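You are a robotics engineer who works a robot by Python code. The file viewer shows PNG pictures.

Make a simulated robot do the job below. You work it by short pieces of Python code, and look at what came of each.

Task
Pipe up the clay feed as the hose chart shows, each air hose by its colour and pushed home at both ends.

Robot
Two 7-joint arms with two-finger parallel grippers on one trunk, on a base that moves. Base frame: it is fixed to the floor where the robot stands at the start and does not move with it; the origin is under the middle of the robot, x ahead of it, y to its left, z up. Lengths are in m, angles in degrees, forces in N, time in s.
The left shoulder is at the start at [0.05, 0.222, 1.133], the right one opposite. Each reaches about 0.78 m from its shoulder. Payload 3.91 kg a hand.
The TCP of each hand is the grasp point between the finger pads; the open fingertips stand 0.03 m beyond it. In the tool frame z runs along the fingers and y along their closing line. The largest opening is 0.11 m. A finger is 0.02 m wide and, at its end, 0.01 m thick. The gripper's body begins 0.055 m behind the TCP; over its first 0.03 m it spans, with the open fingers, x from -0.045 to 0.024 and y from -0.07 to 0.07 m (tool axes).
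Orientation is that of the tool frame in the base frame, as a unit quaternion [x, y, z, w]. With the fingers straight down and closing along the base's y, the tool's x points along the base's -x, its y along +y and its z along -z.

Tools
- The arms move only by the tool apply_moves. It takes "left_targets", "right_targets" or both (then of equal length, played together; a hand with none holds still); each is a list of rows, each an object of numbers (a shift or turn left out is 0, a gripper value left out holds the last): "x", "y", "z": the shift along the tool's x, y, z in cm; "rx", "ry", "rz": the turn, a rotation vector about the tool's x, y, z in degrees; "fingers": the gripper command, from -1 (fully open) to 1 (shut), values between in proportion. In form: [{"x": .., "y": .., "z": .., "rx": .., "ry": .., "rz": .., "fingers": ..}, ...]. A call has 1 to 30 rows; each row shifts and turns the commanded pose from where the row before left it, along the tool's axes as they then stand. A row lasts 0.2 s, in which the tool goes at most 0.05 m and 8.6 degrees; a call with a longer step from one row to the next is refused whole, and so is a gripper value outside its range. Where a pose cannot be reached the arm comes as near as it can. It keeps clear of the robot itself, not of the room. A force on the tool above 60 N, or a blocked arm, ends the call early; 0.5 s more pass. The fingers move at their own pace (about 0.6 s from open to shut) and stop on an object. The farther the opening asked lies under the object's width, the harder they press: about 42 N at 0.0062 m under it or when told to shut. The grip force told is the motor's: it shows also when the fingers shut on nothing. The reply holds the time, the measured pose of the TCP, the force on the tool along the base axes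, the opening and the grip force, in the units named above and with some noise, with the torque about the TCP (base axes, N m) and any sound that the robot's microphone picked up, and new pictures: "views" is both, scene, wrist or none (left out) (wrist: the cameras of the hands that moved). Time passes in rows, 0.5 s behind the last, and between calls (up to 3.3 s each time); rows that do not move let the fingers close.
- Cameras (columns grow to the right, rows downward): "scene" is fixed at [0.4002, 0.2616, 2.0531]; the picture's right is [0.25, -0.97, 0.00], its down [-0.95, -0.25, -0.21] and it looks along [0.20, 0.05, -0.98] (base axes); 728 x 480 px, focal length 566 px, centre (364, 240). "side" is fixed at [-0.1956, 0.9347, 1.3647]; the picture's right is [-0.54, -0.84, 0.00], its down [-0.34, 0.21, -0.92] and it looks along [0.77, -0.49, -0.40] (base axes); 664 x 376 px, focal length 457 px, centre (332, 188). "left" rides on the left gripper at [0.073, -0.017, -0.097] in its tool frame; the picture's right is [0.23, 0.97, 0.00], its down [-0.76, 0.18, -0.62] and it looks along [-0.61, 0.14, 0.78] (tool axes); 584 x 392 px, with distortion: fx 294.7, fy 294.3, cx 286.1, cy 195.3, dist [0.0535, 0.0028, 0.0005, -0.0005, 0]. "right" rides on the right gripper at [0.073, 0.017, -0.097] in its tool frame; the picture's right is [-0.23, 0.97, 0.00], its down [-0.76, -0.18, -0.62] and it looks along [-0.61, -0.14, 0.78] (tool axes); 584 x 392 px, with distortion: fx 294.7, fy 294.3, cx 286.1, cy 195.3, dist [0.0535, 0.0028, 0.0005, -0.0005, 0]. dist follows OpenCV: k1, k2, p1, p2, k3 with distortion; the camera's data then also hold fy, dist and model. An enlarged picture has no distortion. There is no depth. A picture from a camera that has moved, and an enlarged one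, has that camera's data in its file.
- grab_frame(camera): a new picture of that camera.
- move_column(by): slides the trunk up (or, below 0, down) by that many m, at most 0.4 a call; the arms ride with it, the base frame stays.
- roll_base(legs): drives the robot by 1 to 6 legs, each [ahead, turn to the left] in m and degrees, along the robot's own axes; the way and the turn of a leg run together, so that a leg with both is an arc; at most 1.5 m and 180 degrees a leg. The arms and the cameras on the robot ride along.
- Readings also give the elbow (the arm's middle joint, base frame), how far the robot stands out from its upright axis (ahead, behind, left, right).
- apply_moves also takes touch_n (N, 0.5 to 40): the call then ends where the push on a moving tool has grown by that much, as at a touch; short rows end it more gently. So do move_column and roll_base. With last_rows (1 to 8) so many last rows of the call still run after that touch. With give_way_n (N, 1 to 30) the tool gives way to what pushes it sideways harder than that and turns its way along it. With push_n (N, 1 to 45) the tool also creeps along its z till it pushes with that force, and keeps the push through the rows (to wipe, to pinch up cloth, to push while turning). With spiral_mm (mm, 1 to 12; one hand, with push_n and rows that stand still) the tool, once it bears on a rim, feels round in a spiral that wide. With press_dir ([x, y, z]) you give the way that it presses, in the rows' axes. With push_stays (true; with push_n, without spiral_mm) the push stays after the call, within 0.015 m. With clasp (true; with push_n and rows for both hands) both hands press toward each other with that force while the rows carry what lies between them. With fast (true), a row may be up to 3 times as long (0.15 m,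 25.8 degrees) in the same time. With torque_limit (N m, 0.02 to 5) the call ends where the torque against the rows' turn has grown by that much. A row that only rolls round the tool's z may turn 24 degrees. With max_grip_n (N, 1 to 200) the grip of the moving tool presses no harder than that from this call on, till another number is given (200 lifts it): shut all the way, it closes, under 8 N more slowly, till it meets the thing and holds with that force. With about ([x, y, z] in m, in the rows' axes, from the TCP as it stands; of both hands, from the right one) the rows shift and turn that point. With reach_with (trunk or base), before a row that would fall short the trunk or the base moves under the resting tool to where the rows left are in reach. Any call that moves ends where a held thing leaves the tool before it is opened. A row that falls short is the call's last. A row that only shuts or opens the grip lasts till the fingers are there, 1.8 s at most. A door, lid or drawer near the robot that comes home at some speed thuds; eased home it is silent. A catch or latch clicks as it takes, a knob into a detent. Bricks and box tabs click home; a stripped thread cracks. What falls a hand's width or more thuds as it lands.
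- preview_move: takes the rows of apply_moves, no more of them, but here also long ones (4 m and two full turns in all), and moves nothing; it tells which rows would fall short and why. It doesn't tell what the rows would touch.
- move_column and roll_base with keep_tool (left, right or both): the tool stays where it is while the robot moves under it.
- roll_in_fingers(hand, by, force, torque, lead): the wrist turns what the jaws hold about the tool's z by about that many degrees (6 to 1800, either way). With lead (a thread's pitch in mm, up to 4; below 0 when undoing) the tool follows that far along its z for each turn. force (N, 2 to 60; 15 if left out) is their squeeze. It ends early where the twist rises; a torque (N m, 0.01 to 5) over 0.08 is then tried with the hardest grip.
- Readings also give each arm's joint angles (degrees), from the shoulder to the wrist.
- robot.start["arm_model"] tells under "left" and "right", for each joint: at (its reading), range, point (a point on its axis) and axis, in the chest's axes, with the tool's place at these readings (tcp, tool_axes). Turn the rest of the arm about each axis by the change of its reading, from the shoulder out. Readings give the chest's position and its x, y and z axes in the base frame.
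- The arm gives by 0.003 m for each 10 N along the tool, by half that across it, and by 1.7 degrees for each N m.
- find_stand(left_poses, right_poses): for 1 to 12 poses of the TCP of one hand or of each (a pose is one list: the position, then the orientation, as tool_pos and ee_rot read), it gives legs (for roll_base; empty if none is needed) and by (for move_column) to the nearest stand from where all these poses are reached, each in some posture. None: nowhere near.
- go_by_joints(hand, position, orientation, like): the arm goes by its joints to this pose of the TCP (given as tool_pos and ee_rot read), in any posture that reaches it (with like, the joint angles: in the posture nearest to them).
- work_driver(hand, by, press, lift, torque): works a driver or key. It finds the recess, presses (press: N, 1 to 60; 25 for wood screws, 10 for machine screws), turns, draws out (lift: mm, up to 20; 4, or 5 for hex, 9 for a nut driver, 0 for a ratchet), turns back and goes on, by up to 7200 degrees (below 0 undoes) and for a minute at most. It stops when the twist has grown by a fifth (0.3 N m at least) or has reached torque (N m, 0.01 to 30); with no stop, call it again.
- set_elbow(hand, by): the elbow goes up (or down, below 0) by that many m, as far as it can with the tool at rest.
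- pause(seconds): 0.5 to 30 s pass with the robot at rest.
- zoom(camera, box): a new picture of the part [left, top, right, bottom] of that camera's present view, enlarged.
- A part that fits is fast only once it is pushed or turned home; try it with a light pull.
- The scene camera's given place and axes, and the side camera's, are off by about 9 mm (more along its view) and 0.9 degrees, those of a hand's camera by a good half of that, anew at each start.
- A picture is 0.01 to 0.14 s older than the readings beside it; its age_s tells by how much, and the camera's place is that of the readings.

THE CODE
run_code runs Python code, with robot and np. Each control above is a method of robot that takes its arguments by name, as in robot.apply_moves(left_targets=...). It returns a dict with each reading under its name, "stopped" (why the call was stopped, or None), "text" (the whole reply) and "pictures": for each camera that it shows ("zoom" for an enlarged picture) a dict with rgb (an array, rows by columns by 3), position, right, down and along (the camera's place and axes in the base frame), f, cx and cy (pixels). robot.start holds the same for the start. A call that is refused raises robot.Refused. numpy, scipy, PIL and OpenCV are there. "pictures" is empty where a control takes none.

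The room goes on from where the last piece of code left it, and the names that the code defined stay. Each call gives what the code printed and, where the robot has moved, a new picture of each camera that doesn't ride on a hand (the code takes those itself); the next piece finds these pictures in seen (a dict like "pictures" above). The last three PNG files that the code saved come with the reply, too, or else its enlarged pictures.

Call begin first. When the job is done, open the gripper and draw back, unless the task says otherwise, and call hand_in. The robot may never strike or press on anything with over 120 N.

Request:
begin()

```text
The code runs in /workdir/runs/start0.
clock: 0.0
left_tool_pos: [0.2671, 0.4033, 1.1908]
left_ee_rot: [0.001, 1.0, 0.0, 0.0]
left_force: [-0.2, -0.1, 0.5]
left_torque: [0.0, 0.01, 0.02]
left_gripper_width: 0.1098
left_grip_force: 0.1
left_joint angles: [23.5, 119.3, 6.7, 108.4, 127.7, -108.7, 20.4]
left_elbow: [0.0096, 0.4808, 1.2757]
right_tool_pos: [0.4027, 0.027, 1.1162]
right_ee_rot: [0.0, 1.0, 0.0, -0.001]
right_force: [-0.2, 0.5, 0.1]
right_torque: [0.01, 0.0, 0.01]
right_gripper_width: 0.1101
right_grip_force: 0.2
right_joint angles: [97.8, 4.5, -66.1, 83.1, 95.4, -115.2, 81.4]
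right_elbow: [0.3413, -0.229, 1.1821]
trunk travel left (down, up): [-0.375, 0.107]
robot x, y, heading: [-0.0002, -0.0027, -0.0]
stands out: [0.448, 0.293, 0.551, 0.293]
chest position: [0.0006, -0.0003, 1.133]
chest axes: [[1.0, 0.0, 0.0], [0.0, 1.0, 0.0], [0.0, 0.0, 1.0]]
at 0 s; pictures: scene, side
```

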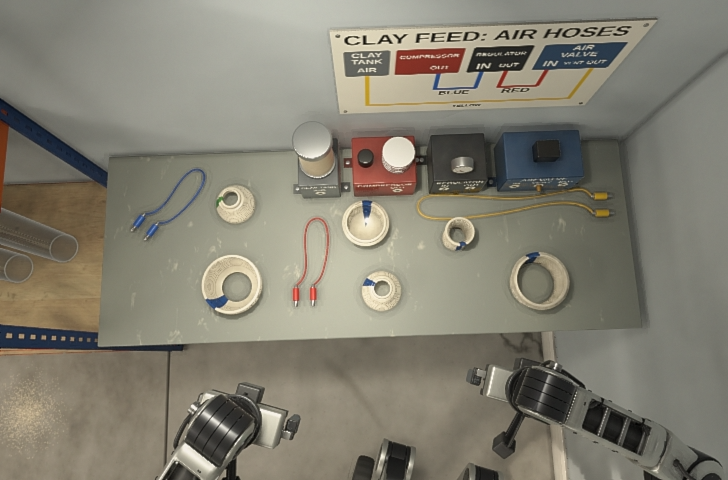

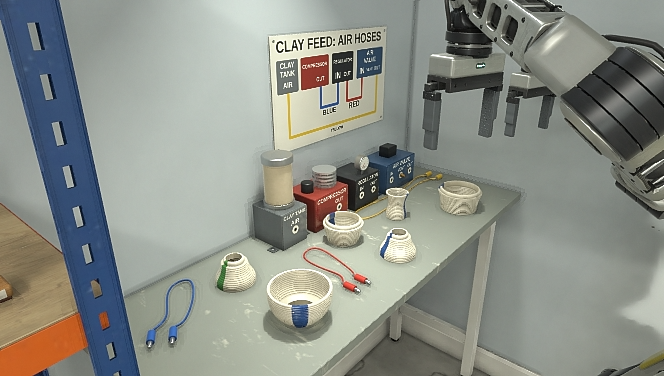

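```python
from PIL import Image
import cv2
print(robot.start.keys())
for k,v in robot.start['pictures'].items():
    print(k,{a:b for a,b in v.items() if a!='rgb'})
print(robot.start['arm_model'])
def save(p,name): Image.fromarray(p['rgb']).save(name)
r=robot.zoom(camera='scene',box=[320,10,670,130]); save(r['pictures']['zoom'],'a.png')
r=robot.zoom(camera='side',box=[240,130,450,270]); save(r['pictures']['zoom'],'b.png')
r=robot.zoom(camera='scene',box=[280,110,630,320]); save(r['pictures']['zoom'],'c.png')
print(r['text'])
```

```text
dict_keys(['stopped', 'text', 'clock', 'left_tool_pos', 'left_ee_rot', 'left_force', 'left_torque', 'left_gripper_width', 'left_grip_force', 'left_joint angles', 'left_elbow', 'right_tool_pos', 'right_ee_rot', 'right_force', 'right_torque', 'right_gripper_width', 'right_grip_force', 'right_joint angles', 'right_elbow', 'trunk travel left (down, up)', 'robot x, y, heading', 'stands out', 'chest position', 'chest axes', 'pictures', 'arm_model'])
scene {'position': array([0.4002, 0.2616, 2.0531]), 'right': array([ 0.252 , -0.9677,  0.    ]), 'down': array([-0.9469, -0.2466, -0.2064]), 'along': array([ 0.1997,  0.052 , -0.9785]), 'f': 565.6, 'cx': 364.0, 'cy': 240.0, 'age_s': 0.053}
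right {'position': array([0.3312, 0.042 , 1.2133]), 'right': array([2.265e-01, 9.740e-01, 4.000e-04]), 'down': array([ 0.7619, -0.1774,  0.623 ]), 'along': array([ 0.6068, -0.1407, -0.7822]), 'f': 294.7, 'cx': 286.1, 'cy': 195.3, 'fy': 294.3, 'dist': array([ 0.0535,  0.0028,  0.0005, -0.0005,  0.    ]), 'model': 'radial', 'age_s': 0.023}
left {'position': array([0.1929, 0.384 , 1.2881]), 'right': array([-0.2295,  0.9733,  0.0011]), 'down': array([0.7614, 0.1788, 0.6232]), 'along': array([ 0.6065,  0.1439, -0.782 ]), 'f': 294.7, 'cx': 286.1, 'cy': 195.3, 'fy': 294.3, 'dist': array([ 0.0535,  0.0028,  0.0005, -0.0005,  0.    ]), 'model': 'radial', 'age_s': 0.028}
side {'position': array([-0.1956,  0.9347,  1.3647]), 'right': array([-0.5389, -0.8424,  0.    ]), 'down': array([-0.3352,  0.2145, -0.9174]), 'along': array([ 0.7728, -0.4944, -0.398 ]), 'f': 456.8, 'cx': 332.0, 'cy': 188.0, 'age_s': 0.04}
{'left': {'at': [23.47, 119.26, 6.66, 108.45, 127.73, -108.72, 20.41], 'range': [[-66.0, 170.0], [-23.0, 147.0], [-147.0, 147.0], [2.0, 144.0], [-164.0, 164.0], [-115.0, 115.0], [-172.0, 172.0]], 'point': [[0.05, 0.1578, 0.0], [0.05, 0.2222, 0.0], [0.0326, 0.3001, 0.04], [0.0095, 0.4807, 0.1432], [0.0931, 0.4665, 0.1844], [0.2669, 0.4019, 0.2474], [0.267, 0.4019, 0.1924]], 'axis': [[0.0, -1.0, 0.0], [0.9173, 0.0, 0.3983], [0.1947, -0.8724, -0.4484], [0.4515, 0.4855, -0.7486], [-0.8876, 0.3298, -0.3215], [-0.3481, -0.9374, -0.0006], [-0.0007, -0.0004, 1.0]], 'slides': [False, False, False, False, False, False, False], 'tcp': [0.2671, 0.402, 0.0574], 'tool_axes': [[-1.0, -0.0007, -0.0007], [-0.0007, 1.0, 0.0004], [0.0007, 0.0004, -1.0]]}, 'right': {'at': [97.84, 4.55, -66.09, 83.12, 95.39, -115.16, 81.42], 'range': [[-66.0, 170.0], [-23.0, 147.0], [-147.0, 147.0], [2.0, 144.0], [-164.0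, 164.0], [-115.0, 115.0], [-172.0, 172.0]], 'point': [[0.05, -0.1578, 0.0], [0.05, -0.2222, 0.0], [0.1382, -0.2293, 0.0121], [0.3442, -0.2276, 0.0487], [0.3762, -0.1489, 0.0896], [0.4026, 0.0265, 0.1728], [0.4026, 0.0264, 0.1178]], 'axis': [[0.0, -1.0, 0.0], [0.1365, 0.0, -0.9906], [0.9875, -0.0793, 0.1361], [-0.1566, -0.4041, 0.9012], [0.1347, 0.8952, 0.4248], [0.9888, -0.1491, 0.0008], [0.0007, -0.0006, -1.0]], 'slides': [False, False, False, False, False, False, False], 'tcp': [0.4027, 0.0263, -0.0172], 'tool_axes': [[-1.0, 0.0, -0.0007], [0.0, 1.0, -0.0006], [0.0007, -0.0006, -1.0]]}}
2.08 times; it has an f, cx and cy of its own
at 0 s; pictures: a.png, b.png, c.png
```

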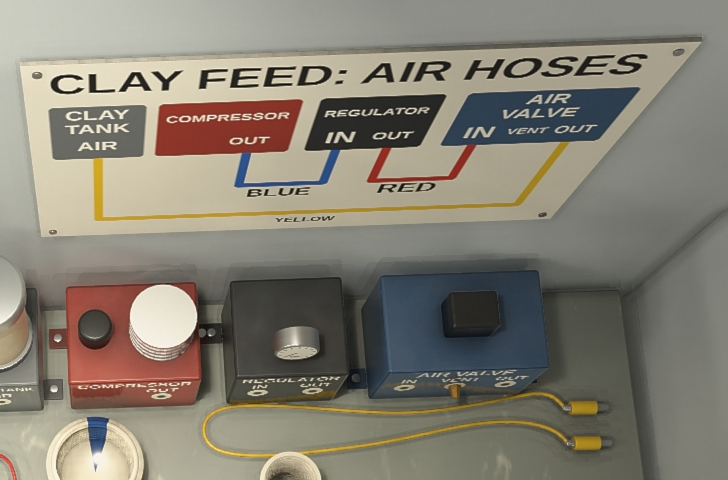

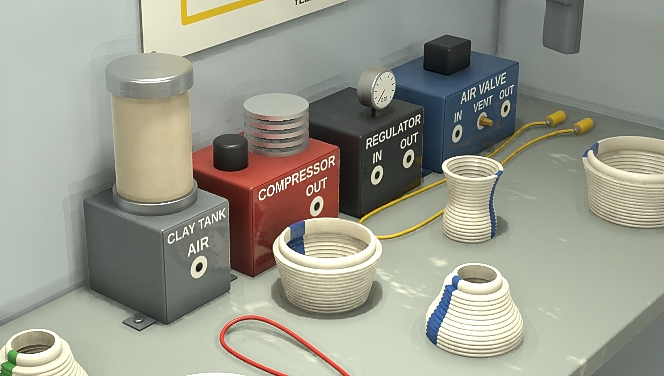

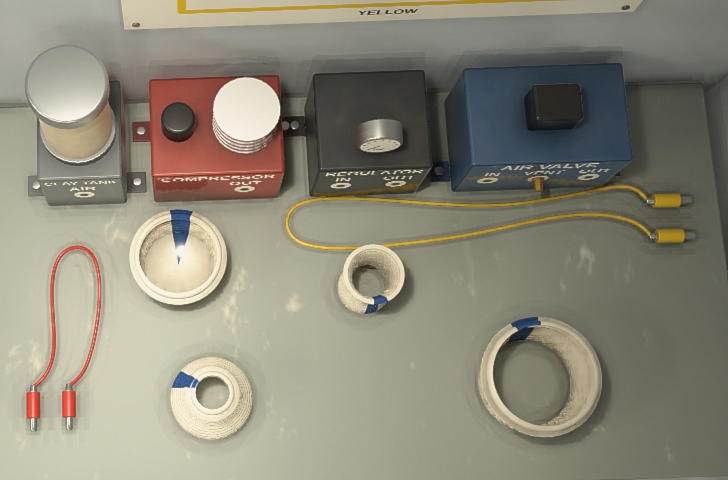

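```python
r=robot.zoom(camera='scene',box=[110,155,250,250]); save(r['pictures']['zoom'],'a.png')
r=robot.zoom(camera='side',box=[295,235,385,300]); save(r['pictures']['zoom'],'b.png')
L=robot.grab_frame(camera='left')['pictures']['left'];R=robot.grab_frame(camera='right')['pictures']['right']
Image.fromarray(np.hstack([L['rgb'],R['rgb']])).save('c.png')
```

```text
at 0 s; pictures: a.png, b.png, c.png
```

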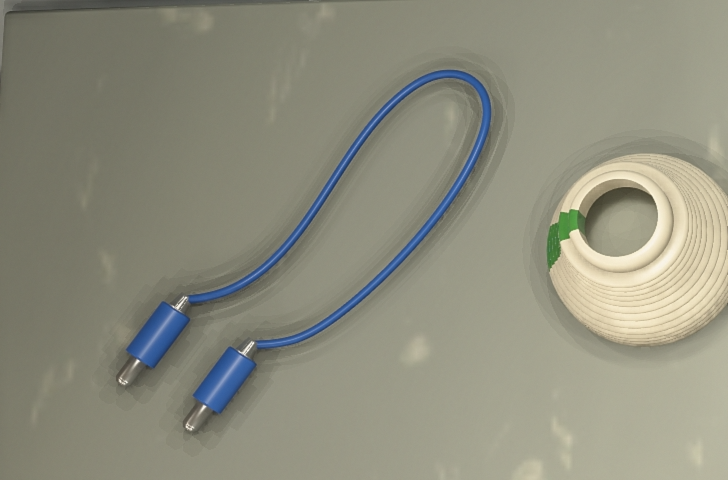

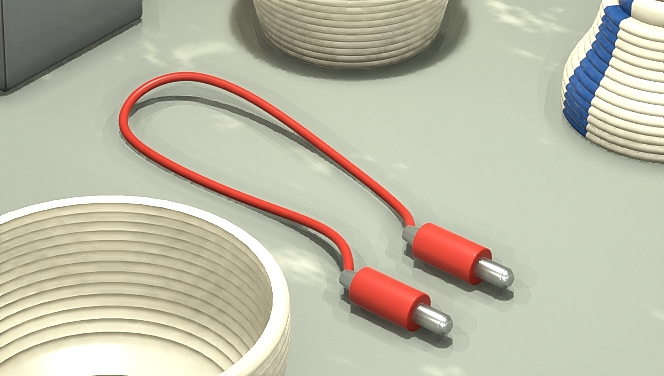

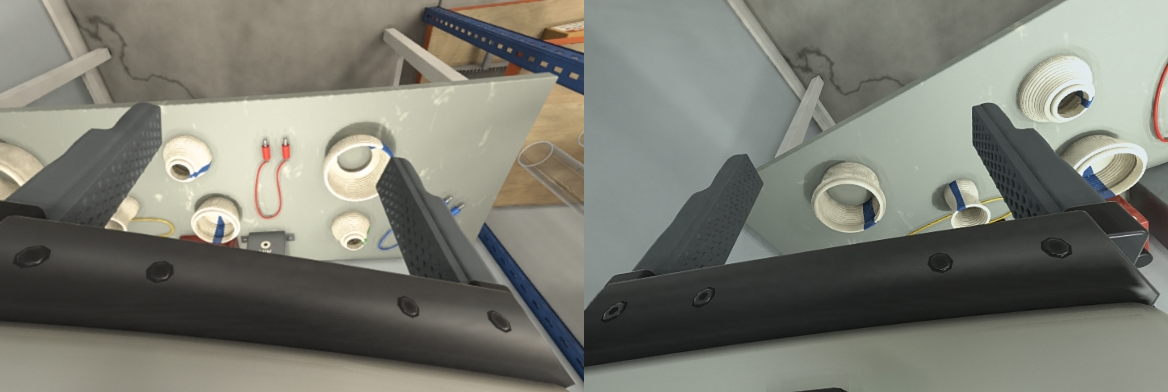

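```python
from scipy.spatial.transform import Rotation as Rot
np.set_printoptions(precision=4,suppress=True,linewidth=150)
def ray(c,u,v):
    if 'dist' in c and c['dist'] is not None and np.any(c['dist']):
        K=np.array([[c['f'],0,c['cx']],[0,c.get('fy',c['f']),c['cy']],[0,0,1]])
        x,y=cv2.undistortPoints(np.array([[[u,v]]],float),K,np.array(c['dist'],float))[0,0]
    else:
        x=(u-c['cx'])/c['f'];y=(v-c['cy'])/c.get('fy',c['f'])
    d=np.array(c['along'])+x*np.array(c['right'])+y*np.array(c['down'])
    return np.array(c['position'],float),d/np.linalg.norm(d)
def proj(c,P):
    q=np.array(P)-c['position'];z=q@c['along'];x=q@c['right']/z;y=q@c['down']/z
    if 'dist' in c and c['dist'] is not None:
        k1,k2,p1,p2,k3=c['dist'];r2=x*x+y*y;s=1+k1*r2+k2*r2*r2
        x,y=x*s+2*p1*x*y+p2*(r2+2*x*x),y*s+p1*(r2+2*y*y)+2*p2*x*y
    return np.array([c['cx']+c['f']*x,c['cy']+c.get('fy',c['f'])*y])
def tri(*obs):
    A=np.zeros((3,3));b=np.zeros(3);rs=[ray(*o) for o in obs]
    for o,d in rs:
        M=np.eye(3)-np.outer(d,d);A+=M;b+=M@o
    P=np.linalg.solve(A,b)
    return P,[round(float(np.linalg.norm(np.cross(P-o,d))),4) for o,d in rs]
def onz(c,u,v,z):
    o,d=ray(c,u,v);return o+d*(z-o[2])/d[2]
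SC=robot.start['pictures']['scene'];SD=robot.start['pictures']['side']
def zs(u,v): return (SC,280+u*350/728,110+v*210/480)
def zd(u,v): return (SD,240+u*210/664,130+v*140/376)
z1=robot.zoom(camera='scene',box=[280,110,630,320])['pictures']['zoom']
z2=robot.zoom(camera='side',box=[240,130,450,270])['pictures']['zoom']
print({a:b for a,b in z1.items() if a!='rgb'});print({a:b for a,b in z2.items() if a!='rgb'})
for n,a,b in [('tank',(84,194),(199,267)),('comp',(244,189),(317,206)),('regin',(340,185),(377,175)),('regout',(396,183),(410,158)),('vin',(487,179),(457,133)),('vout',(589,177),(506,108)),('y1tip',(692,200),(565,114)),('y2tip',(695,235),(594,122)),('tanktop',(67,86),(148,66))]:
    print(n,*tri((z1,*a),(z2,*b)))
z3=robot.zoom(camera='side',box=[295,235,385,300])['pictures']['zoom']
print('redL',*tri((z1,33,404),(z3,388,299)));print('redR',*tri((z1,69,403),(z3,451,254)))
```

```text
{'position': array([0.4002, 0.2616, 2.0531]), 'right': array([ 0.252 , -0.9677,  0.    ]), 'down': array([-0.9469, -0.2466, -0.2064]), 'along': array([ 0.1997,  0.052 , -0.9785]), 'f': 1176.4, 'cx': 174.7, 'cy': 292.0, 'age_s': 0.053}
{'position': array([-0.1956,  0.9347,  1.3647]), 'right': array([-0.5389, -0.8424,  0.    ]), 'down': array([-0.3352,  0.2145, -0.9174]), 'along': array([ 0.7728, -0.4944, -0.398 ]), 'f': 1226.9, 'cx': 297.1, 'cy': 155.8, 'age_s': 0.04}
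tank [0.7382 0.4525 0.7941] [0.0022, 0.0022]
comp [0.7887 0.2819 0.7944] [0.0019, 0.0019]
regin [0.8205 0.1795 0.7936] [0.0018, 0.0018]
regout [0.8383 0.1195 0.7939] [0.002, 0.002]
vin [0.8693 0.0226 0.7929] [0.0012, 0.0012]
vout [ 0.9015 -0.0867  0.7921] [0.0, 0.0]
y1tip [ 0.9225 -0.2175  0.7489] [0.0015, 0.0015]
y2tip [ 0.881  -0.2286  0.7489] [0.0, 0.0]
tanktop [0.7876 0.4697 0.9875] [0.0003, 0.0003]
redL [0.5004 0.447  0.7569] [0.0039, 0.0039]
redR [0.5115 0.409  0.7569] [0.0038, 0.0038]
at 0 s; pictures: 009_zoom.png, 010_zoom.png, 011_zoom.png
```

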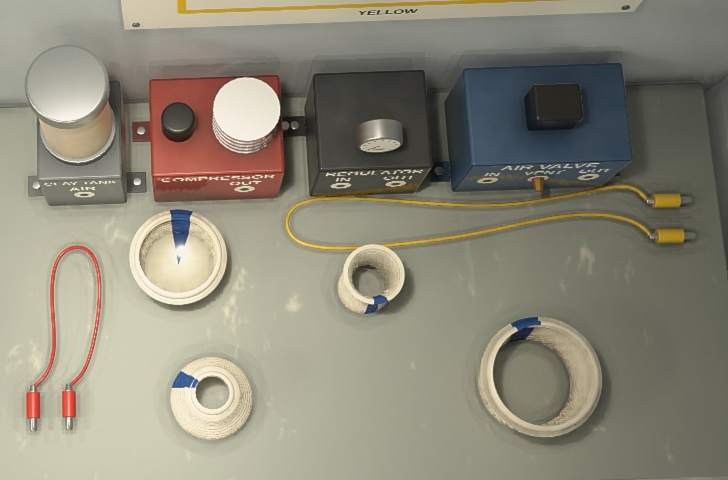

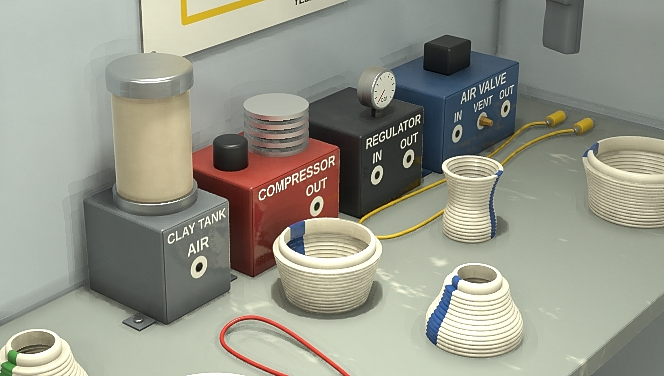

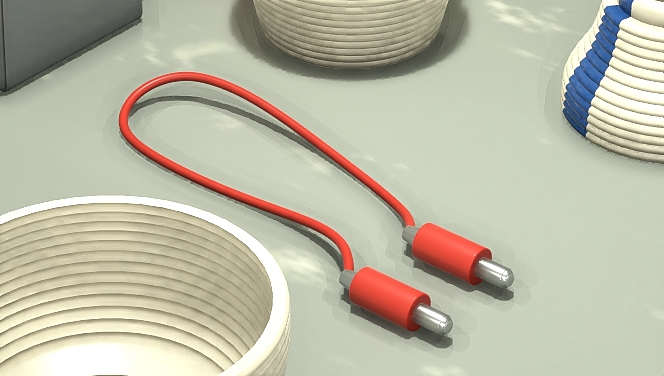

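```python
TH=np.radians(16.85)
U=np.array([np.cos(TH),np.sin(TH),0]);V=np.array([-np.sin(TH),np.cos(TH),0]);Z=np.array([0,0,1.])
def B(p): return np.array([p@U,p@V,p[2]])
def W(u,v,z): return u*U+v*V+z*Z
for n,a,b in [('tank',(84,194),(199,267)),('comp',(244,189),(317,206)),('regin',(340,185),(377,175)),('regout',(396,183),(410,158)),('vin',(487,179),(457,133)),('vout',(589,177),(506,108)),('tanktop',(67,86),(148,66)),('cyl',(246,114),(276,104)),('bowl',(179,257),(328,239)),('vase',(374,273),(473,168)),('cone',(213,393),(477,273)),('vtop',(554,100),(448,40)),('gauge',(380,137),(378,88))]:
    print(n,B(tri((z1,*a),(z2,*b))[0]))
for n,a,b in [('bigbowlL',(231,283),(300,287)),('greenpot',(230,197),(234,257)),('bowlR',(541,280),(460,187))]:
    print(n,B(tri((SC,*a),(SD,*b))[0]))
for n,a in [('c1',(98,346)),('c2',(642,327)),('c3',(109,155)),('c4',(620,139)),('b1',(137,222)),('b2',(152,232)),('bloop',(200,170)),('r1',(296,294)),('r2',(313,294)),('rloop',(317,217)),('y1',(600,196)),('y2',(602,213)),('yloop',(417,207))]:
    print(n,B(onz(SC,*a,0.748)))
# ortho map
s=1000
uu,vv=np.meshgrid(np.linspace(1.0,0.45,550),np.linspace(0.8,-0.6,1400),indexing='ij')
def ortho(c,z):
    P=uu[...,None]*U+vv[...,None]*V+z*Z-c['position']
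    zz=P@c['along'];mx=c['cx']+c['f']*(P@c['right'])/zz;my=c['cy']+c['f']*(P@c['down'])/zz
    im=cv2.remap(c['rgb'],mx.astype('f4'),my.astype('f4'),cv2.INTER_CUBIC)
    for v in np.arange(-0.6,0.81,0.1):
        x=int((0.8-v)*1000);cv2.line(im,(x,0),(x,8),(255,0,0),1);cv2.putText(im,'%.1f'%v,(x-12,22),0,0.4,(255,0,0))
    for u in np.arange(0.5,1.01,0.1):
        y=int((1-u)*1000);cv2.line(im,(0,y),(8,y),(255,0,0),1);cv2.putText(im,'%.1f'%u,(10,y+4),0,0.4,(255,0,0))
    return im
Image.fromarray(ortho(SC,0.748)).save('a.png')
```

```text
tank [0.8377 0.2191 0.7941]
comp [0.8366 0.0412 0.7944]
regin [ 0.8373 -0.066   0.7936]
regout [ 0.8369 -0.1286  0.7939]
vin [ 0.8385 -0.2304  0.7929]
vout [ 0.8377 -0.3443  0.7921]
tanktop [0.89   0.2212 0.9875]
cyl [0.8883 0.0439 0.8982]
bowl [0.7584 0.1173 0.8108]
vase [ 0.7279 -0.0908  0.8256]
cone [0.6073 0.0869 0.8145]
vtop [ 0.8926 -0.2814  0.8881]
gauge [ 0.8613 -0.0967  0.8837]
bigbowlL [0.6305 0.4169 0.8192]
greenpot [0.8305 0.4236 0.8109]
bowlR [ 0.6133 -0.2612  0.819 ]
c1 [0.512  0.7361 0.748 ]
c2 [ 0.506  -0.5029  0.748 ]
c3 [0.9697 0.7357 0.748 ]
c4 [ 0.962  -0.5132  0.748 ]
b1 [0.7987 0.6603 0.748 ]
b2 [0.7729 0.6238 0.748 ]
bloop [0.9226 0.5135 0.748 ]
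r1 [0.6126 0.2856 0.748 ]
r2 [0.611  0.2463 0.748 ]
rloop [0.7941 0.233  0.748 ]
y1 [ 0.8194 -0.4461  0.748 ]
y2 [ 0.7773 -0.4455  0.748 ]
yloop [ 0.8094 -0.0061  0.748 ]
at 0 s; pictures: a.png
```

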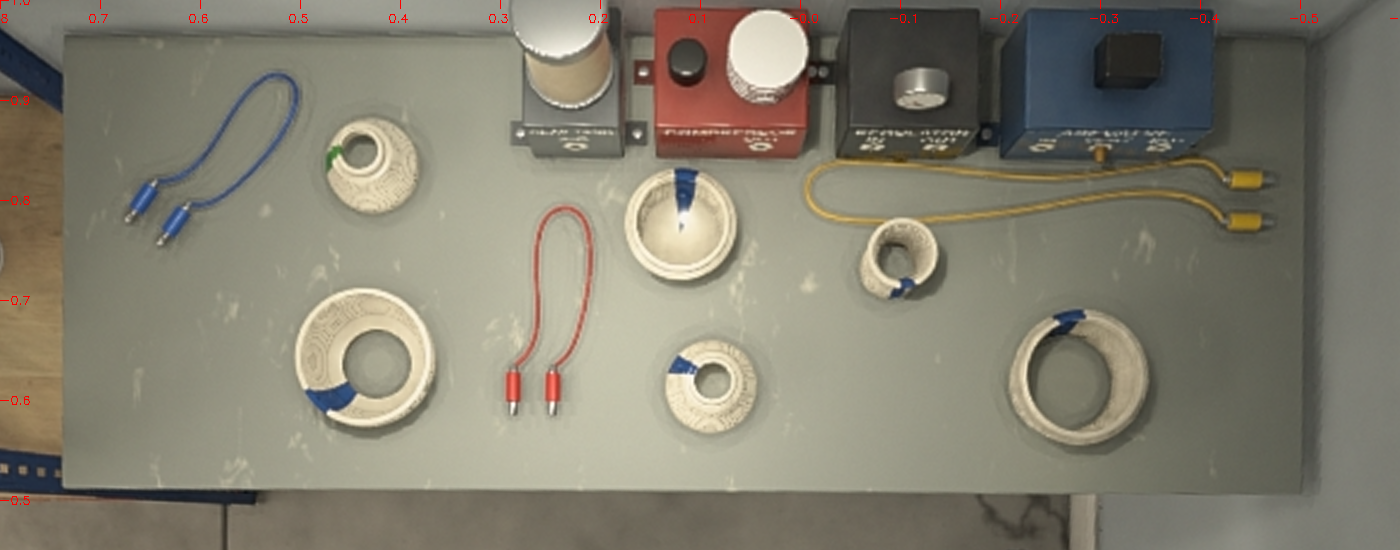

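```python
z4=robot.zoom(camera='side',box=[400,0,664,170])['pictures']['zoom'];save(z4,'a.png')
z5=robot.zoom(camera='scene',box=[450,340,620,470])['pictures']['zoom'];save(z5,'b.png')
z6=robot.zoom(camera='scene',box=[490,120,660,240])['pictures']['zoom'];save(z6,'c.png')
def onu(c,a,b,u):
    o,d=ray(c,a,b);return o+d*(u-o@U)/(d@U)
for n,a in [('tankTL',(164,231)),('tankTR',(229,205)),('tankBL',(167,323)),('compTL',(253,183)),('compTR',(338,148)),('regTL',(362,137)),('regTR',(423,108)),('valTL',(445,93)),('valTR',(519,63)),('valBR',(514,134))]:
    print(n,B(onu(z2,*a,0.8375)))
```

```text
tankTL [0.8375 0.2598 0.8482]
tankTR [0.8375 0.1725 0.8429]
tankBL [0.8375 0.2617 0.7503]
compTL [0.8375 0.1375 0.8544]
compTR [0.8375 0.0025 0.8485]
regTL [ 0.8375 -0.0395  0.848 ]
regTR [ 0.8375 -0.1552  0.8479]
valTL [ 0.8375 -0.1999  0.8538]
valTR [ 0.8375 -0.3684  0.847 ]
valBR [ 0.8375 -0.3694  0.748 ]
at 0 s; pictures: a.png, b.png, c.png
```

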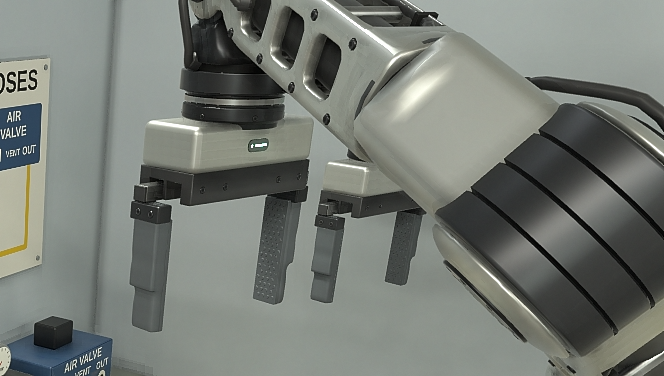

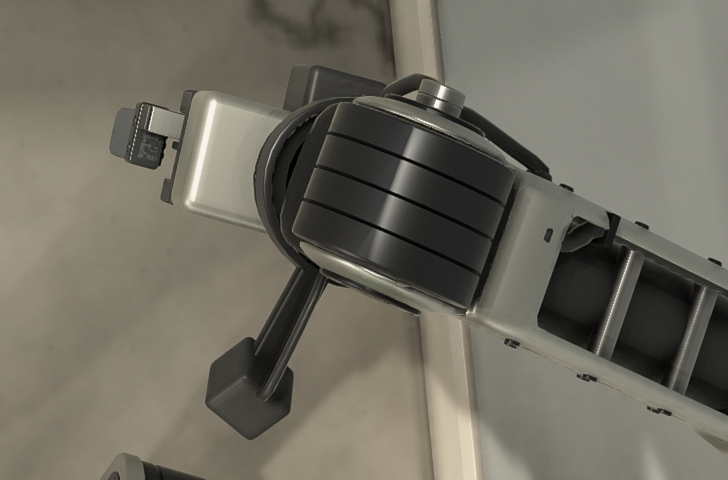

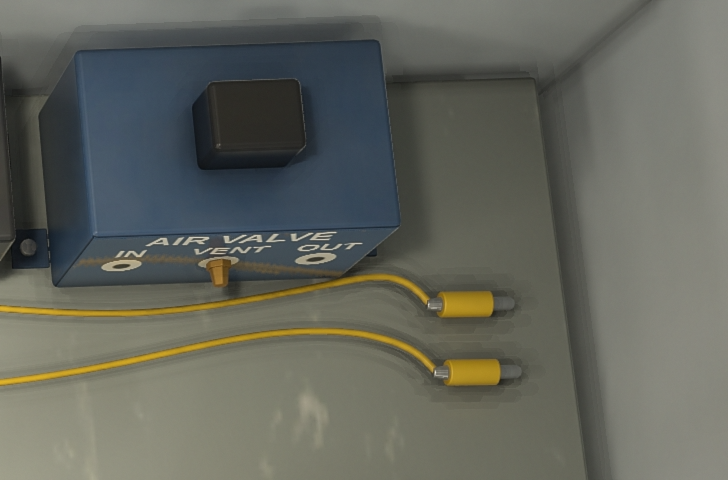

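```python
for a in [(543,340),(545,440),(555,340),(565,440)]:
    print(B(onz(SC,*a,0.0)),B(onz(SC,*a,0.08)))
print('corner',[B(onu(SC,*a,0.98)) for a in [(625,137),(680,95),(725,57)]])
ST={'r':robot.start}
def upd(r):
    ST['r']=r;return r
def pose(h):
    r=ST['r'];return np.array(r[h+'_tool_pos']),Rot.from_quat(r[h+'_ee_rot'])
def ROT(yaw,tilt,roll=0):
    R0=Rot.from_matrix(np.array([[-1,0,0],[0,1,0],[0,0,-1.]]).T)
    return Rot.from_euler('z',TH+np.radians(yaw))*Rot.from_euler('x',np.radians(roll))*Rot.from_euler('y',-np.radians(tilt))*R0
print(ROT(0,25).as_matrix().T@U)
def show(r=None):
    r=r or ST['r']
    for h in ('left','right'):
        p=np.array(r[h+'_tool_pos']);R=Rot.from_quat(r[h+'_ee_rot']).as_matrix()
        y=R[:,1];yaw=np.degrees(np.arctan2(-y@U,y@V));f=np.cross(y,Z);tilt=np.degrees(np.arctan2(R[:,2]@f,-R[2,2]))
        print(h,'B',B(p),'yaw %.1f tilt %.1f roll %.1f'%(yaw,tilt,np.degrees(np.arcsin(y[2]))),'F',B(np.array(r[h+'_force'])).round(1),'w',r[h+'_gripper_width'],'g',r[h+'_grip_force'],'q',r[h+'_joint angles'],'el',B(np.array(r[h+'_elbow'])).round(3))
    x=r['robot x, y, heading'];print('base',B(np.array([x[0],x[1],0]))[:2],x[2],'chest z',r['chest position'][2],'stopped',r['stopped'],'t',r['clock'])
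r=upd(robot.roll_base(legs=[[0,16.85],[0.2,0]]));print(r['text']);show()
```

```text
[ 0.5011 -0.508   0.    ] [ 0.4995 -0.4829  0.08  ]
[ 0.1618 -0.4793  0.    ] [ 0.1734 -0.4554  0.08  ]
[ 0.4994 -0.5508  0.    ] [ 0.4978 -0.5241  0.08  ]
[ 0.1591 -0.5483  0.    ] [ 0.1708 -0.5217  0.08  ]
corner [array([ 0.98  , -0.5435,  0.7137]), array([ 0.98  , -0.5562,  0.9439]), array([ 0.98  , -0.5553,  1.0979])]
[-0.9063  0.      0.4226]
clock: 3.0
left_tool_pos: [0.3307, 0.5202, 1.1896]
left_ee_rot: [-0.145, 0.989, 0.0, 0.001]
left_force: [0.1, 0.2, 1.6]
left_torque: [-0.01, -0.03, 0.01]
left_gripper_width: 0.1098
left_grip_force: 0.1
left_joint angles: [23.5, 119.3, 6.6, 108.5, 127.7, -108.7, 20.4]
left_elbow: [0.0604, 0.5222, 1.275]
right_tool_pos: [0.5689, 0.1972, 1.1154]
right_ee_rot: [-0.145, 0.989, 0.0, 0.001]
right_force: [0.1, 0.4, -0.3]
right_torque: [0.01, 0.0, -0.01]
right_gripper_width: 0.1101
right_grip_force: 0.0
right_joint angles: [97.8, 4.6, -66.1, 83.3, 95.4, -115.2, 81.5]
right_elbow: [0.5863, -0.0621, 1.1825]
trunk travel left (down, up): [-0.375, 0.107]
robot x, y, heading: [0.1903, 0.059, 16.8]
stands out: [0.447, 0.293, 0.551, 0.293]
chest position: [0.191, 0.0566, 1.1319]
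chest axes: [[0.9579, 0.2872, 0.0003], [-0.2872, 0.9579, 0.0], [-0.0003, -0.0001, 1.0]]
left B [0.4673 0.402  1.1896] yaw -0.2 tilt 0.1 roll -0.0 F [0.2 0.2 1.6] w 0.1098 g 0.1 q [23.5, 119.3, 6.6, 108.5, 127.7, -108.7, 20.4] el [0.209 0.482 1.275]
right B [0.6016 0.0238 1.1154] yaw -0.2 tilt 0.1 roll -0.0 F [ 0.2  0.4 -0.3] w 0.1101 g 0.0 q [97.8, 4.6, -66.1, 83.3, 95.4, -115.2, 81.5] el [ 0.543 -0.229  1.182]
base [0.1992 0.0013] 16.8 chest z 1.1319 stopped None t 3.0
at 3 s; pictures: scene, side
```

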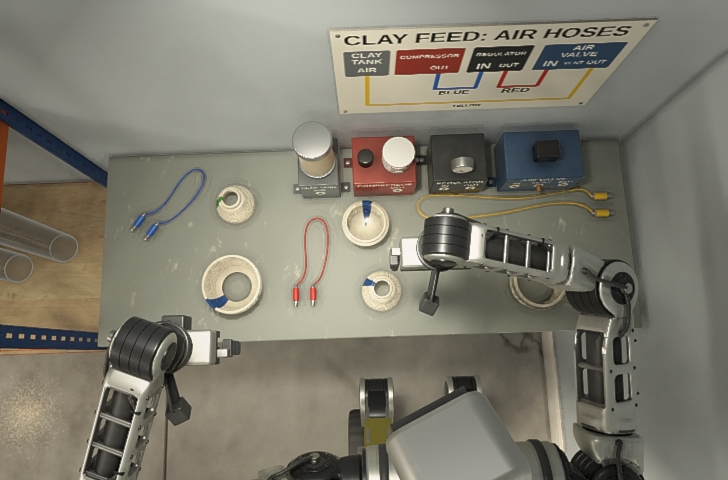

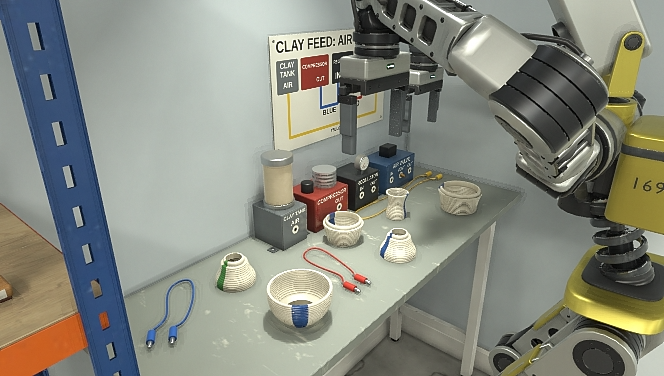

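```python
CMD={}
def cur(h):
    return CMD.get(h) or pose(h)
def mkrows(h,way,step=0.03,astep=6.0,ease=True,start=None):
    p,R=start or cur(h);rows=[]
    for (p1,R1) in way:
        p1=p if p1 is None else np.array(p1);R1=R if R1 is None else R1
        rv=(R.inv()*R1).as_rotvec();d=np.linalg.norm(p1-p);a=np.degrees(np.linalg.norm(rv))
        n=max(1,int(np.ceil(max(d/step,a/astep))))
        w=np.ones(n)
        if ease and n>=2: w=np.r_[0.3,0.7,np.ones(n-1),0.7,0.3][:] if n>2 else np.array([0.5,1,0.5])
        s=np.cumsum(w)/w.sum();p0,R0=p,R
        for si in s:
            pn=p0+(p1-p0)*si;Rn=R0*Rot.from_rotvec(rv*si)
            t=R.inv().apply(pn-p)*100;q=np.degrees((R.inv()*Rn).as_rotvec())
            rows.append(dict(x=float(t[0]),y=float(t[1]),z=float(t[2]),rx=float(q[0]),ry=float(q[1]),rz=float(q[2])))
            p,R=pn,Rn
    return rows,(p,R)
def prev(h,way,**k):
    rows,_=mkrows(h,way,step=0.15,astep=20,ease=False)
    r=robot.preview_move(**{h+'_targets':rows[:30]});print(r['text']);return r
def go(h,way,step=0.03,astep=6.0,ease=True,fingers=None,quiet=False,**k):
    if isinstance(way,tuple): way=[way]
    rows,end=mkrows(h,way,step,astep,ease)
    if fingers is not None: rows[0]['fingers']=fingers
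    for i in range(0,len(rows),30):
        r=upd(robot.apply_moves(**{h+'_targets':rows[i:i+30]},**k))
        if r['stopped']: break
    e=pose(h)[0]-end[0];ea=np.degrees((pose(h)[1].inv()*end[1]).magnitude())
    ex=[l for l in r['text'].split('\n') if not l.startswith(('left_','right_','clock','trunk','robot x','stands','chest'))]
    if not quiet or r['stopped'] or ex or np.linalg.norm(e)>0.003: print(h,'err mm',(B(e)*1000).round(1),'deg %.1f'%ea,'F',B(np.array(r[h+'_force'])).round(1),'w',r[h+'_gripper_width'],'el',B(np.array(r[h+'_elbow'])).round(2),'q',np.round(r[h+'_joint angles']).astype(int),r['stopped'],ex)
    return r
AM=robot.start['arm_model']
def fk(h,q):
    m=AM[h];T=np.eye(4);pts=[]
    for i in range(7):
        a=np.array(m['axis'][i]);a=a/np.linalg.norm(a);p=np.array(m['point'][i])
        pts.append(T[:3,:3]@p+T[:3,3])
        Rm=Rot.from_rotvec(a*np.radians(q[i]-m['at'][i])).as_matrix();M=np.eye(4);M[:3,:3]=Rm;M[:3,3]=p-Rm@p;T=T@M
    return T[:3,:3]@np.array(m['tcp'])+T[:3,3],T[:3,:3]@np.array(m['tool_axes']).T,pts
from scipy.optimize import least_squares
def iks(h,P,R,base=None,cz=None,n=12,seed=0):
    r=ST['r']
    if base is None:
        c=np.array(r['chest position']);A=np.array(r['chest axes']).T
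    else:
        c=W(base[0],base[1],r['chest position'][2]);A=Rot.from_euler('z',TH+np.radians(base[2])).as_matrix()
    if cz: c[2]=cz
    p=A.T@(P-c);Rm=A.T@R.as_matrix();rg=np.array(AM[h]['range']);rs=np.random.RandomState(seed);out=[]
    for k in range(n):
        q0=rs.uniform(rg[:,0]*0.7+rg[:,1]*.3,rg[:,1]*0.7+rg[:,0]*.3)
        def f(q):
            a,b,_=fk(h,q);return np.r_[(a-p)*5,Rot.from_matrix(b@Rm.T).as_rotvec()]
        s=least_squares(f,q0,bounds=(rg[:,0]+1,rg[:,1]-1),x_scale=50,max_nfev=60)
        if s.cost<1e-5: out.append((s.x.round().astype(int),B(A@fk(h,s.x)[2][3]+c).round(2)))
    return out
prev('right',[(W(0.62,-0.15,1.0),ROT(0,25))])
for o in iks('right',W(0.62,-0.15,1.0),ROT(0,25)): print(o)
```

```text
every row is in reach
(array([  71,   42,  -60,  126,   63, -105,   71]), array([ 0.47, -0.41,  1.07]))
(array([-50, 141,  54, 126,  84, -62,  84]), array([ 0.44, -0.4 ,  1.28]))
(array([  64,   38,  -52,  126,   58, -111,   68]), array([ 0.47, -0.4 ,  1.04]))
(array([  68,   40,  -57,  126,   61, -108,   70]), array([ 0.47, -0.4 ,  1.05]))
(array([  79,   44,  -69,  126,   66, -100,   74]), array([ 0.47, -0.42,  1.09]))
(array([  64,   38,  -52,  126,   58, -111,   68]), array([ 0.47, -0.4 ,  1.04]))
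(array([  62,   37,  -50,  126,   57, -113,   67]), array([ 0.47, -0.39,  1.03]))
(array([  63,   37,  -50,  126,   57, -112,   67]), array([ 0.47, -0.39,  1.03]))
(array([  62,   37,  -49,  126,   57, -113,   67]), array([ 0.47, -0.39,  1.03]))
(array([  61,   36,  -48,  126, -124,  114, -114]), array([ 0.47, -0.39,  1.02]))
(array([-43, 146,  46, 126,  87, -54,  85]), array([ 0.43, -0.38,  1.31]))
(array([  64,   38,  -51,  126,   58, -112,   68]), array([ 0.47, -0.39,  1.03]))
at 3 s; pictures: scene, side
```

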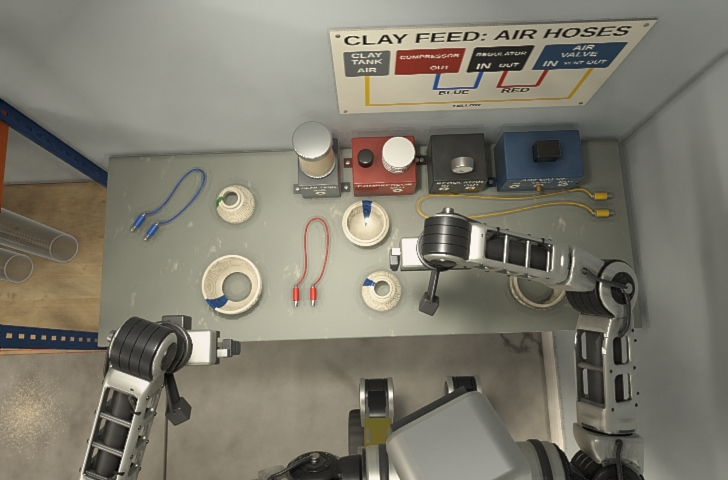

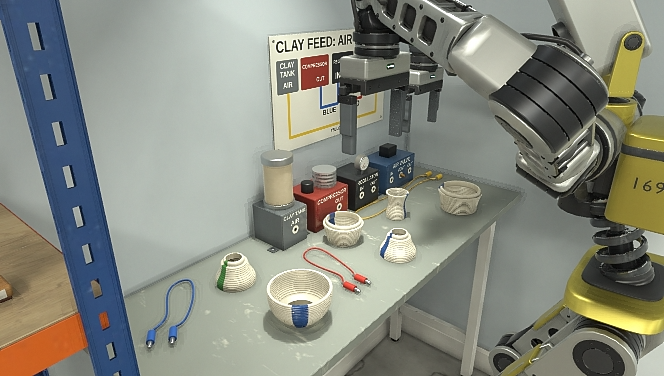

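```python
VIEWS=[]
def snap(h,name=None,keep=False):
    r=robot.grab_frame(camera=h);c=r['pictures'][h]
    if h in('left','right'):
        rr=upd(robot.pause(seconds=0.5)) if False else ST['r']
        c['tp'],c['tR']=pose(h);c['h']=h
    if name: save(c,name)
    if keep: VIEWS.append(c)
    return c
go('right',(W(0.70,-0.10,0.96),ROT(0,15)))
c=snap('right','a.png',True)
print(robot.grab_frame(camera='right').keys())
print(c['tR'].inv().apply(c['position']-c['tp']),c['tR'].inv().apply(np.array([c['right'],c['down'],c['along']])))
```

```text
right err mm [1.1 0.6 0.3] deg 0.2 F [-0.4  0.4 -0.6] w 0.1101 el [ 0.52 -0.35  1.13] q [ 88  30 -86  96  75 -87  66] None ["right joints allow a turn about the tool's z of: [110.0, -240.0]"]
dict_keys(['stopped', 'text', 'taken', 'pictures'])
[ 0.0727  0.0176 -0.0957] [[-0.2267  0.974   0.0032]
 [-0.7618 -0.1751 -0.6237]
 [-0.6068 -0.1438  0.7817]]
at 6 s; pictures: scene, side, a.png
```

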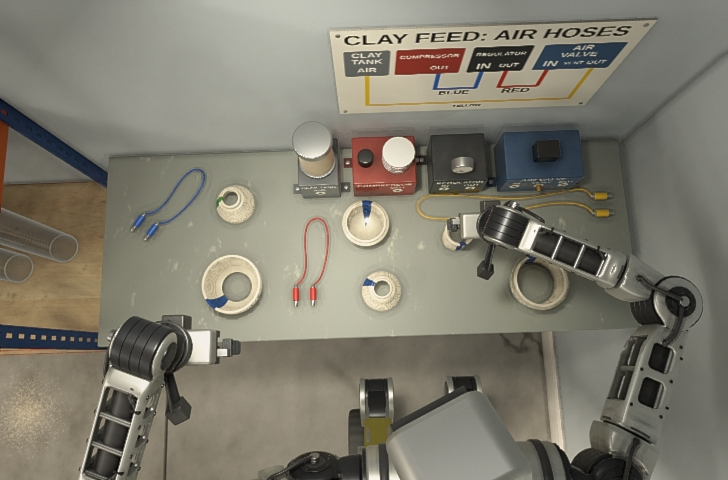

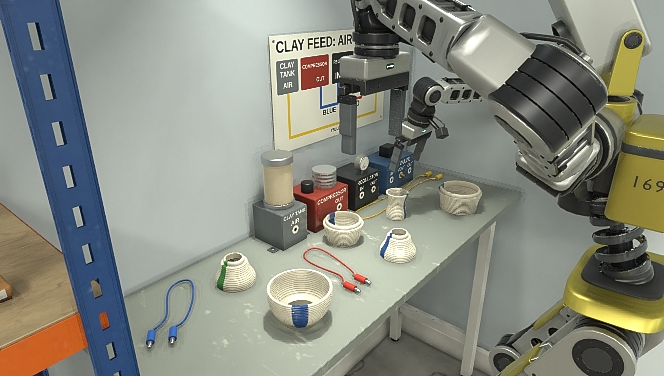

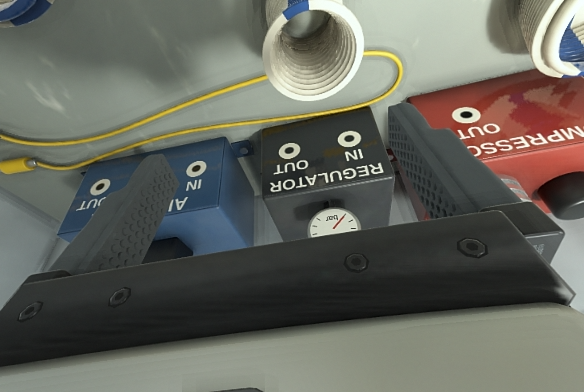

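```python
import time
PORT={'tank':W(0.8375,0.219,0.794),'comp':W(0.8375,0.041,0.794),'regin':W(0.8375,-0.066,0.794),'regout':W(0.8375,-0.129,0.794),'vin':W(0.8375,-0.230,0.794),'vout':W(0.8375,-0.344,0.794)}
def zoomat(cam,c,P,half=36):
    u,v=proj(c,P);H,Wd=c['rgb'].shape[:2];hv=half*H/Wd
    if not(5<u<Wd-5 and 5<v<H-5): return None
    u=np.clip(u,half,Wd-half);v=np.clip(v,hv,H-hv)
    return robot.zoom(camera=cam,box=[float(u-half),float(v-hv),float(u+half),float(v+hv)])['pictures']['zoom']
def rings(z):
    g=z['rgb'].astype(float).min(2);g=cv2.GaussianBlur(g,(0,0),1.0);out=[]
    hi=np.percentile(g,99.3)
    for fr in (0.62,0.75,0.5):
        m=(g>hi*fr).astype('u1');cs,hier=cv2.findContours(m,cv2.RETR_CCOMP,cv2.CHAIN_APPROX_NONE)
        for i,cn in enumerate(cs):
            if hier[0,i,3]!=-1 or hier[0,i,2]==-1 or len(cn)<60: continue
            e=cv2.fitEllipse(cn);A=np.pi*e[1][0]*e[1][1]/4
            if abs(cv2.contourArea(cn)/A-1)>0.02: continue
            ch=max([cs[j] for j in range(len(cs)) if hier[0,j,3]==i],key=len)
            if len(ch)<20: continue
            e2=cv2.fitEllipse(ch);ra=cv2.contourArea(ch)/A
            if not 0.08<ra<0.35 or np.hypot(e[0][0]-e2[0][0],e[0][1]-e2[0][1])>0.08*e[1][1]: continue
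            pts=np.array([B(onu(z,a,b,0.8375))[1:] for a,b in cn[::4,0]])
            ee=cv2.fitEllipse((pts*1000).astype('f4'))
            if not(15<ee[1][0]<28 and ee[1][1]/ee[1][0]<1.25): continue
            out.append((proj(z,W(0.8375,ee[0][0]/1000,ee[0][1]/1000)),ee,ra))
        if out: break
    return out
OBS={'left':[],'right':[],'side':[],'scene':[]}
def survey(h):
    c=snap(h);got=[]
    for n,P in PORT.items():
        z=zoomat(h,c,P,48)
        if z is None: continue
        for px,ee,ra in rings(z):
            if np.hypot(ee[0][0]-B(P)[1]*1000,ee[0][1]-P[2]*1000)<22:
                OBS[h].append((n,{k:v for k,v in z.items() if k!='rgb'},px));got.append((n,np.round(ee[0],1).tolist(),np.round(ee[1],1).tolist(),round(ra,2)))
    print(got);return c
t0=time.time();c=survey('right');print(time.time()-t0)
z=zoomat('right',c,PORT['regout'],48);save(z,'a.png')
```

```text
[('regin', [-50.2, 797.1], [24.0, 24.3], 0.19), ('regout', [-116.6, 796.9], [24.0, 24.1], 0.2), ('vin', [-227.5, 796.4], [24.2, 24.5], 0.19), ('vout', [-350.0, 796.0], [24.3, 24.5], 0.2)]
3.170884609222412
at 6 s; pictures: a.png
```

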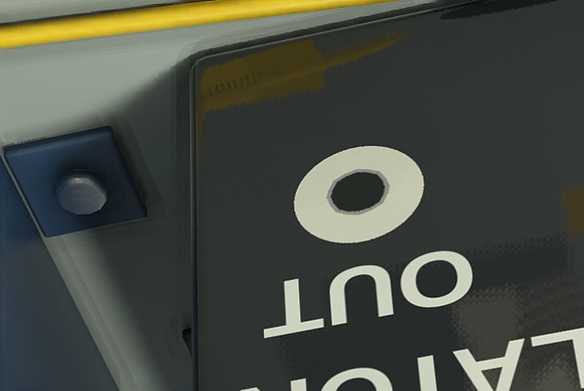

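```python
for (u,v,z,yaw,t,ro) in [(0.70,-0.20,0.93,0,25,0),(0.74,-0.25,0.89,-15,25,0),(0.68,-0.22,0.93,25,20,0),(0.66,-0.12,0.92,-25,35,0),(0.66,-0.02,0.93,-30,15,10),(0.73,-0.05,0.92,5,10,-15),(0.70,0.04,0.92,15,30,0),(0.64,0.03,0.97,35,20,0),(0.72,0.10,0.93,20,20,0)]:
    go('right',(W(u,v,z),ROT(yaw,t,ro)));upd(robot.pause(seconds=0.5));c=survey('right')
save(c,'a.png')
```

```text
right err mm [-0.9  0.2  0.4] deg 0.3 F [-0.1 -0.7 -0.4] w 0.1101 el [ 0.46 -0.44  1.11] q [ 83  49 -87 109  62 -77  62] None ["right joints allow a turn about the tool's z of: [160.0, -240.0]"]
[('vin', [-217.8, 803.7], [23.9, 24.1], 0.19)]
right err mm [ 0.6  2.7 -2.2] deg 0.4 F [ 0.1 -0.3 -1. ] w 0.1101 el [ 0.46 -0.43  1.09] q [ 79  48 -89  96  58 -73  68] None ["right joints allow a turn about the tool's z of: [110.0, -250.0]"]
[('vin', [-214.6, 804.0], [24.6, 24.8], 0.19), ('vout', [-339.1, 803.3], [24.7, 25.0], 0.19)]
right err mm [13.5  7.8 -9.2] deg 8.9 F [ 0.   0.1 -0.5] w 0.1101 el [ 0.44 -0.45  1.11] q [ 82  53 -87 107  71 -72  40] stopped in row 9 (right hand): the arm was blocked; the commanded pose is now the measured one ["right joints allow a turn about the tool's z of: [140.0, -210.0]", 'the right forearm leant on something, up to 39 N', 'hardest press of base, trunk or arm so far: 34 N', 'stops so far: 1', 'stopped in row 9 (right hand): the arm was blocked; the commanded pose is now the measured one']
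[('vin', [-212.3, 805.6], [23.9, 24.1], 0.19)]
right err mm [-0.3  1.6  0.9] deg 0.3 F [ 0.6  0.6 -0.1] w 0.1101 el [ 0.51 -0.36  1.08] q [  79   30  -89  114   46 -100  106] None ["right joints allow a turn about the tool's z of: [90.0, -300.0]", 'hardest press of base, trunk or arm so far: 34 N', 'stops so far: 1']
[('regin', [-54.5, 808.6], [23.6, 23.9], 0.23), ('regout', [-120.1, 808.2], [23.6, 23.7], 0.24), ('vin', [-230.0, 807.6], [24.0, 24.2], 0.19), ('vout', [-351.1, 806.9], [23.9, 24.0], 0.21)]
right err mm [ 0.9 -0.  -1.5] deg 0.3 F [-0.5 -0.3  0.9] w 0.1101 el [ 0.53 -0.3   1.07] q [ 75  18 -78 100  60 -95 108] None ["right joints allow a turn about the tool's z of: [80.0, -290.0]", 'hardest press of base, trunk or arm so far: 34 N', 'stops so far: 1']
[('comp', [54.5, 798.9], [23.5, 24.4], 0.19), ('regin', [-62.5, 798.1], [24.0, 24.3], 0.23), ('regout', [-129.4, 797.6], [23.9, 24.0], 0.24)]
right err mm [-2.  -0.2  0.6] deg 0.3 F [ 0.1 -0.   0.2] w 0.1101 el [ 0.54 -0.25  1.1 ] q [ 83  10 -86  74  66 -97  56] None ["right joints allow a turn about the tool's z of: [130.0, -230.0]", 'hardest press of base, trunk or arm so far: 34 N', 'stops so far: 1']
[('regin', [-58.4, 799.8], [24.4, 24.8], 0.18), ('regout', [-126.0, 799.6], [24.4, 24.6], 0.19), ('vout', [-364.2, 798.2], [24.5, 25.0], 0.2)]
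right err mm [ 2.1 -0.5 -1.7] deg 0.5 F [-0.3 -0.1  0.2] w 0.1101 el [ 0.54 -0.27  1.08] q [ 79  12 -86  92  52 -79  67] None ["right joints allow a turn about the tool's z of: [160.0, -250.0]", 'hardest press of base, trunk or arm so far: 34 N', 'stops so far: 1']
[('comp', [54.0, 807.3], [23.7, 23.9], 0.19), ('regout', [-126.1, 806.3], [23.5, 23.7], 0.24)]
right err mm [-1.4 -1.6 -0.9] deg 0.4 F [-0.1  1.4 -0.5] w 0.1101 el [ 0.54 -0.29  1.11] q [ 84  17 -81 102  70 -85  49] None ["right joints allow a turn about the tool's z of: [140.0, -220.0]", 'hardest press of base, trunk or arm so far: 34 N', 'stops so far: 1']
[('comp', [57.5, 804.1], [23.3, 23.5], 0.2), ('regin', [-55.1, 803.3], [23.2, 23.5], 0.23), ('regout', [-119.6, 803.1], [23.1, 23.3], 0.24)]
right err mm [-0.   0.6  0.2] deg 0.4 F [0.3 0.4 0.2] w 0.1101 el [ 0.54 -0.19  1.1 ] q [ 82  -4 -84  68  64 -80  51] None ["right joints allow a turn about the tool's z of: [140.0, -220.0]", 'hardest press of base, trunk or arm so far: 34 N', 'stops so far: 1']
[('comp', [48.8, 800.0], [24.1, 24.4], 0.19), ('regin', [-68.1, 799.1], [24.3, 24.6], 0.18)]
at 29 s; hardest press of base, trunk or arm so far: 34 N; pictures: scene, side, a.png
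```

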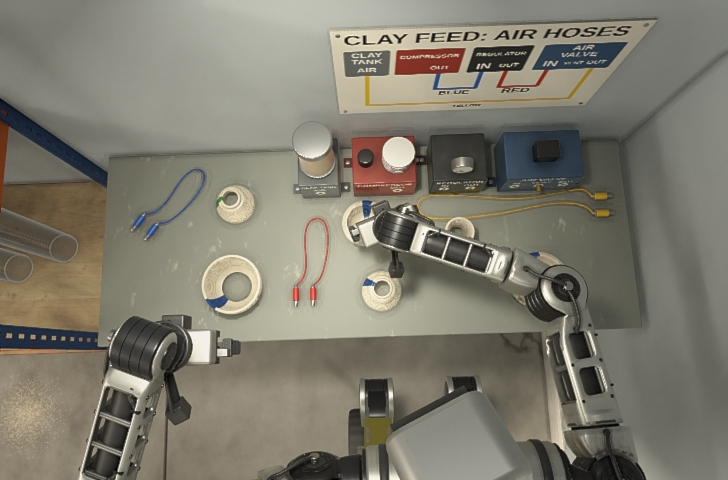

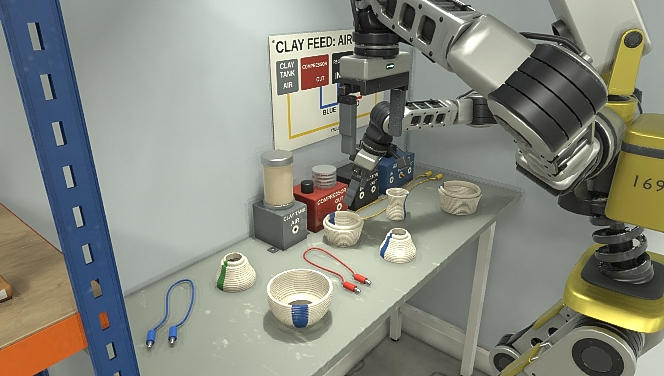

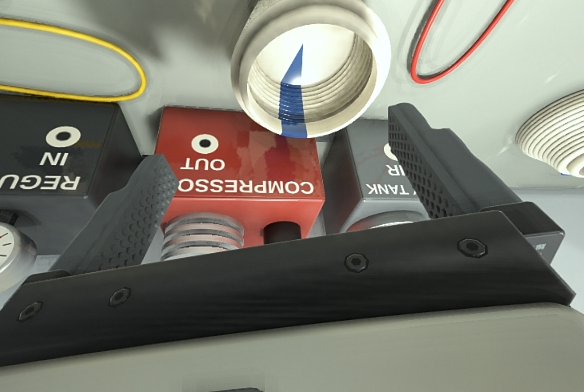

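```python
def corr(c,x):
    A=np.array([c['right'],c['down'],c['along']],float).T
    u_,_,vt=np.linalg.svd(A);A=u_@vt
    d=dict(c);d['position']=np.array(c['position'])+A@x[:3];A2=A@Rot.from_rotvec(x[3:6]).as_matrix()
    d['right'],d['down'],d['along']=A2.T;return d
names=list(PORT)
def solve(h,obs):
    ns=[n for n in names if sum(o[0]==n for o in obs)>=2]
    def f(x):
        res=[]
        for n,c,px in obs:
            if n not in ns: continue
            i=ns.index(n);P=x[6+3*i:9+3*i];cc=corr(c,x[:6]);o,d=ray(cc,*px);e=np.cross(P-o,d)
            res+=list(e*1000/0.5)
        return np.r_[res,x[:3]/0.005,x[3:6]/0.01]
    x0=np.r_[np.zeros(6),np.concatenate([PORT[n] for n in ns])]
    s=least_squares(f,x0,x_scale=0.001,loss='soft_l1');cov=np.linalg.inv(s.jac.T@s.jac)
    print('cam',s.x[:3]*1000,np.degrees(s.x[3:6]),'sd',np.sqrt(np.diag(cov))[:3]*1000,np.degrees(np.sqrt(np.diag(cov))[3:6]))
    print('res mm',np.linalg.norm(s.fun[:-6].reshape(-1,3),axis=1).round(2)*0.5)
    for i,n in enumerate(ns): print(n,B(s.x[6+3*i:9+3*i]),np.sqrt(np.diag(cov))[6+3*i:9+3*i]*1000)
    return s.x[:6],{n:s.x[6+3*i:9+3*i] for i,n in enumerate(ns)}
CAL={}
CAL['right'],PR=solve('right',OBS['right'])
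```

```text
cam [ 4.7012  2.4533 -4.2928] [ 0.1846  0.4293 -0.4143] sd [1.1489 1.3057 0.7475] [0.1796 0.1846 0.107 ]
res mm [0.3   0.315 0.75  0.595 1.    0.255 0.14  0.215 0.375 0.43  0.365 0.6   0.63  0.19  0.445 0.25  0.23  0.19  0.515 0.465 0.26  0.215 0.22  0.295
 0.34 ]
comp [0.8115 0.0576 0.8252] [1.7025 0.927  1.7341]
regin [ 0.8127 -0.0469  0.8246] [0.9468 0.6386 1.2348]
regout [ 0.813  -0.1066  0.8248] [1.1369 0.6883 1.2383]
vin [ 0.8145 -0.2073  0.8239] [0.9943 0.7078 1.0732]
vout [ 0.8151 -0.317   0.8239] [1.6805 1.0863 1.0246]
at 29 s; hardest press of base, trunk or arm so far: 34 N; pictures: none, as the robot has not moved
```

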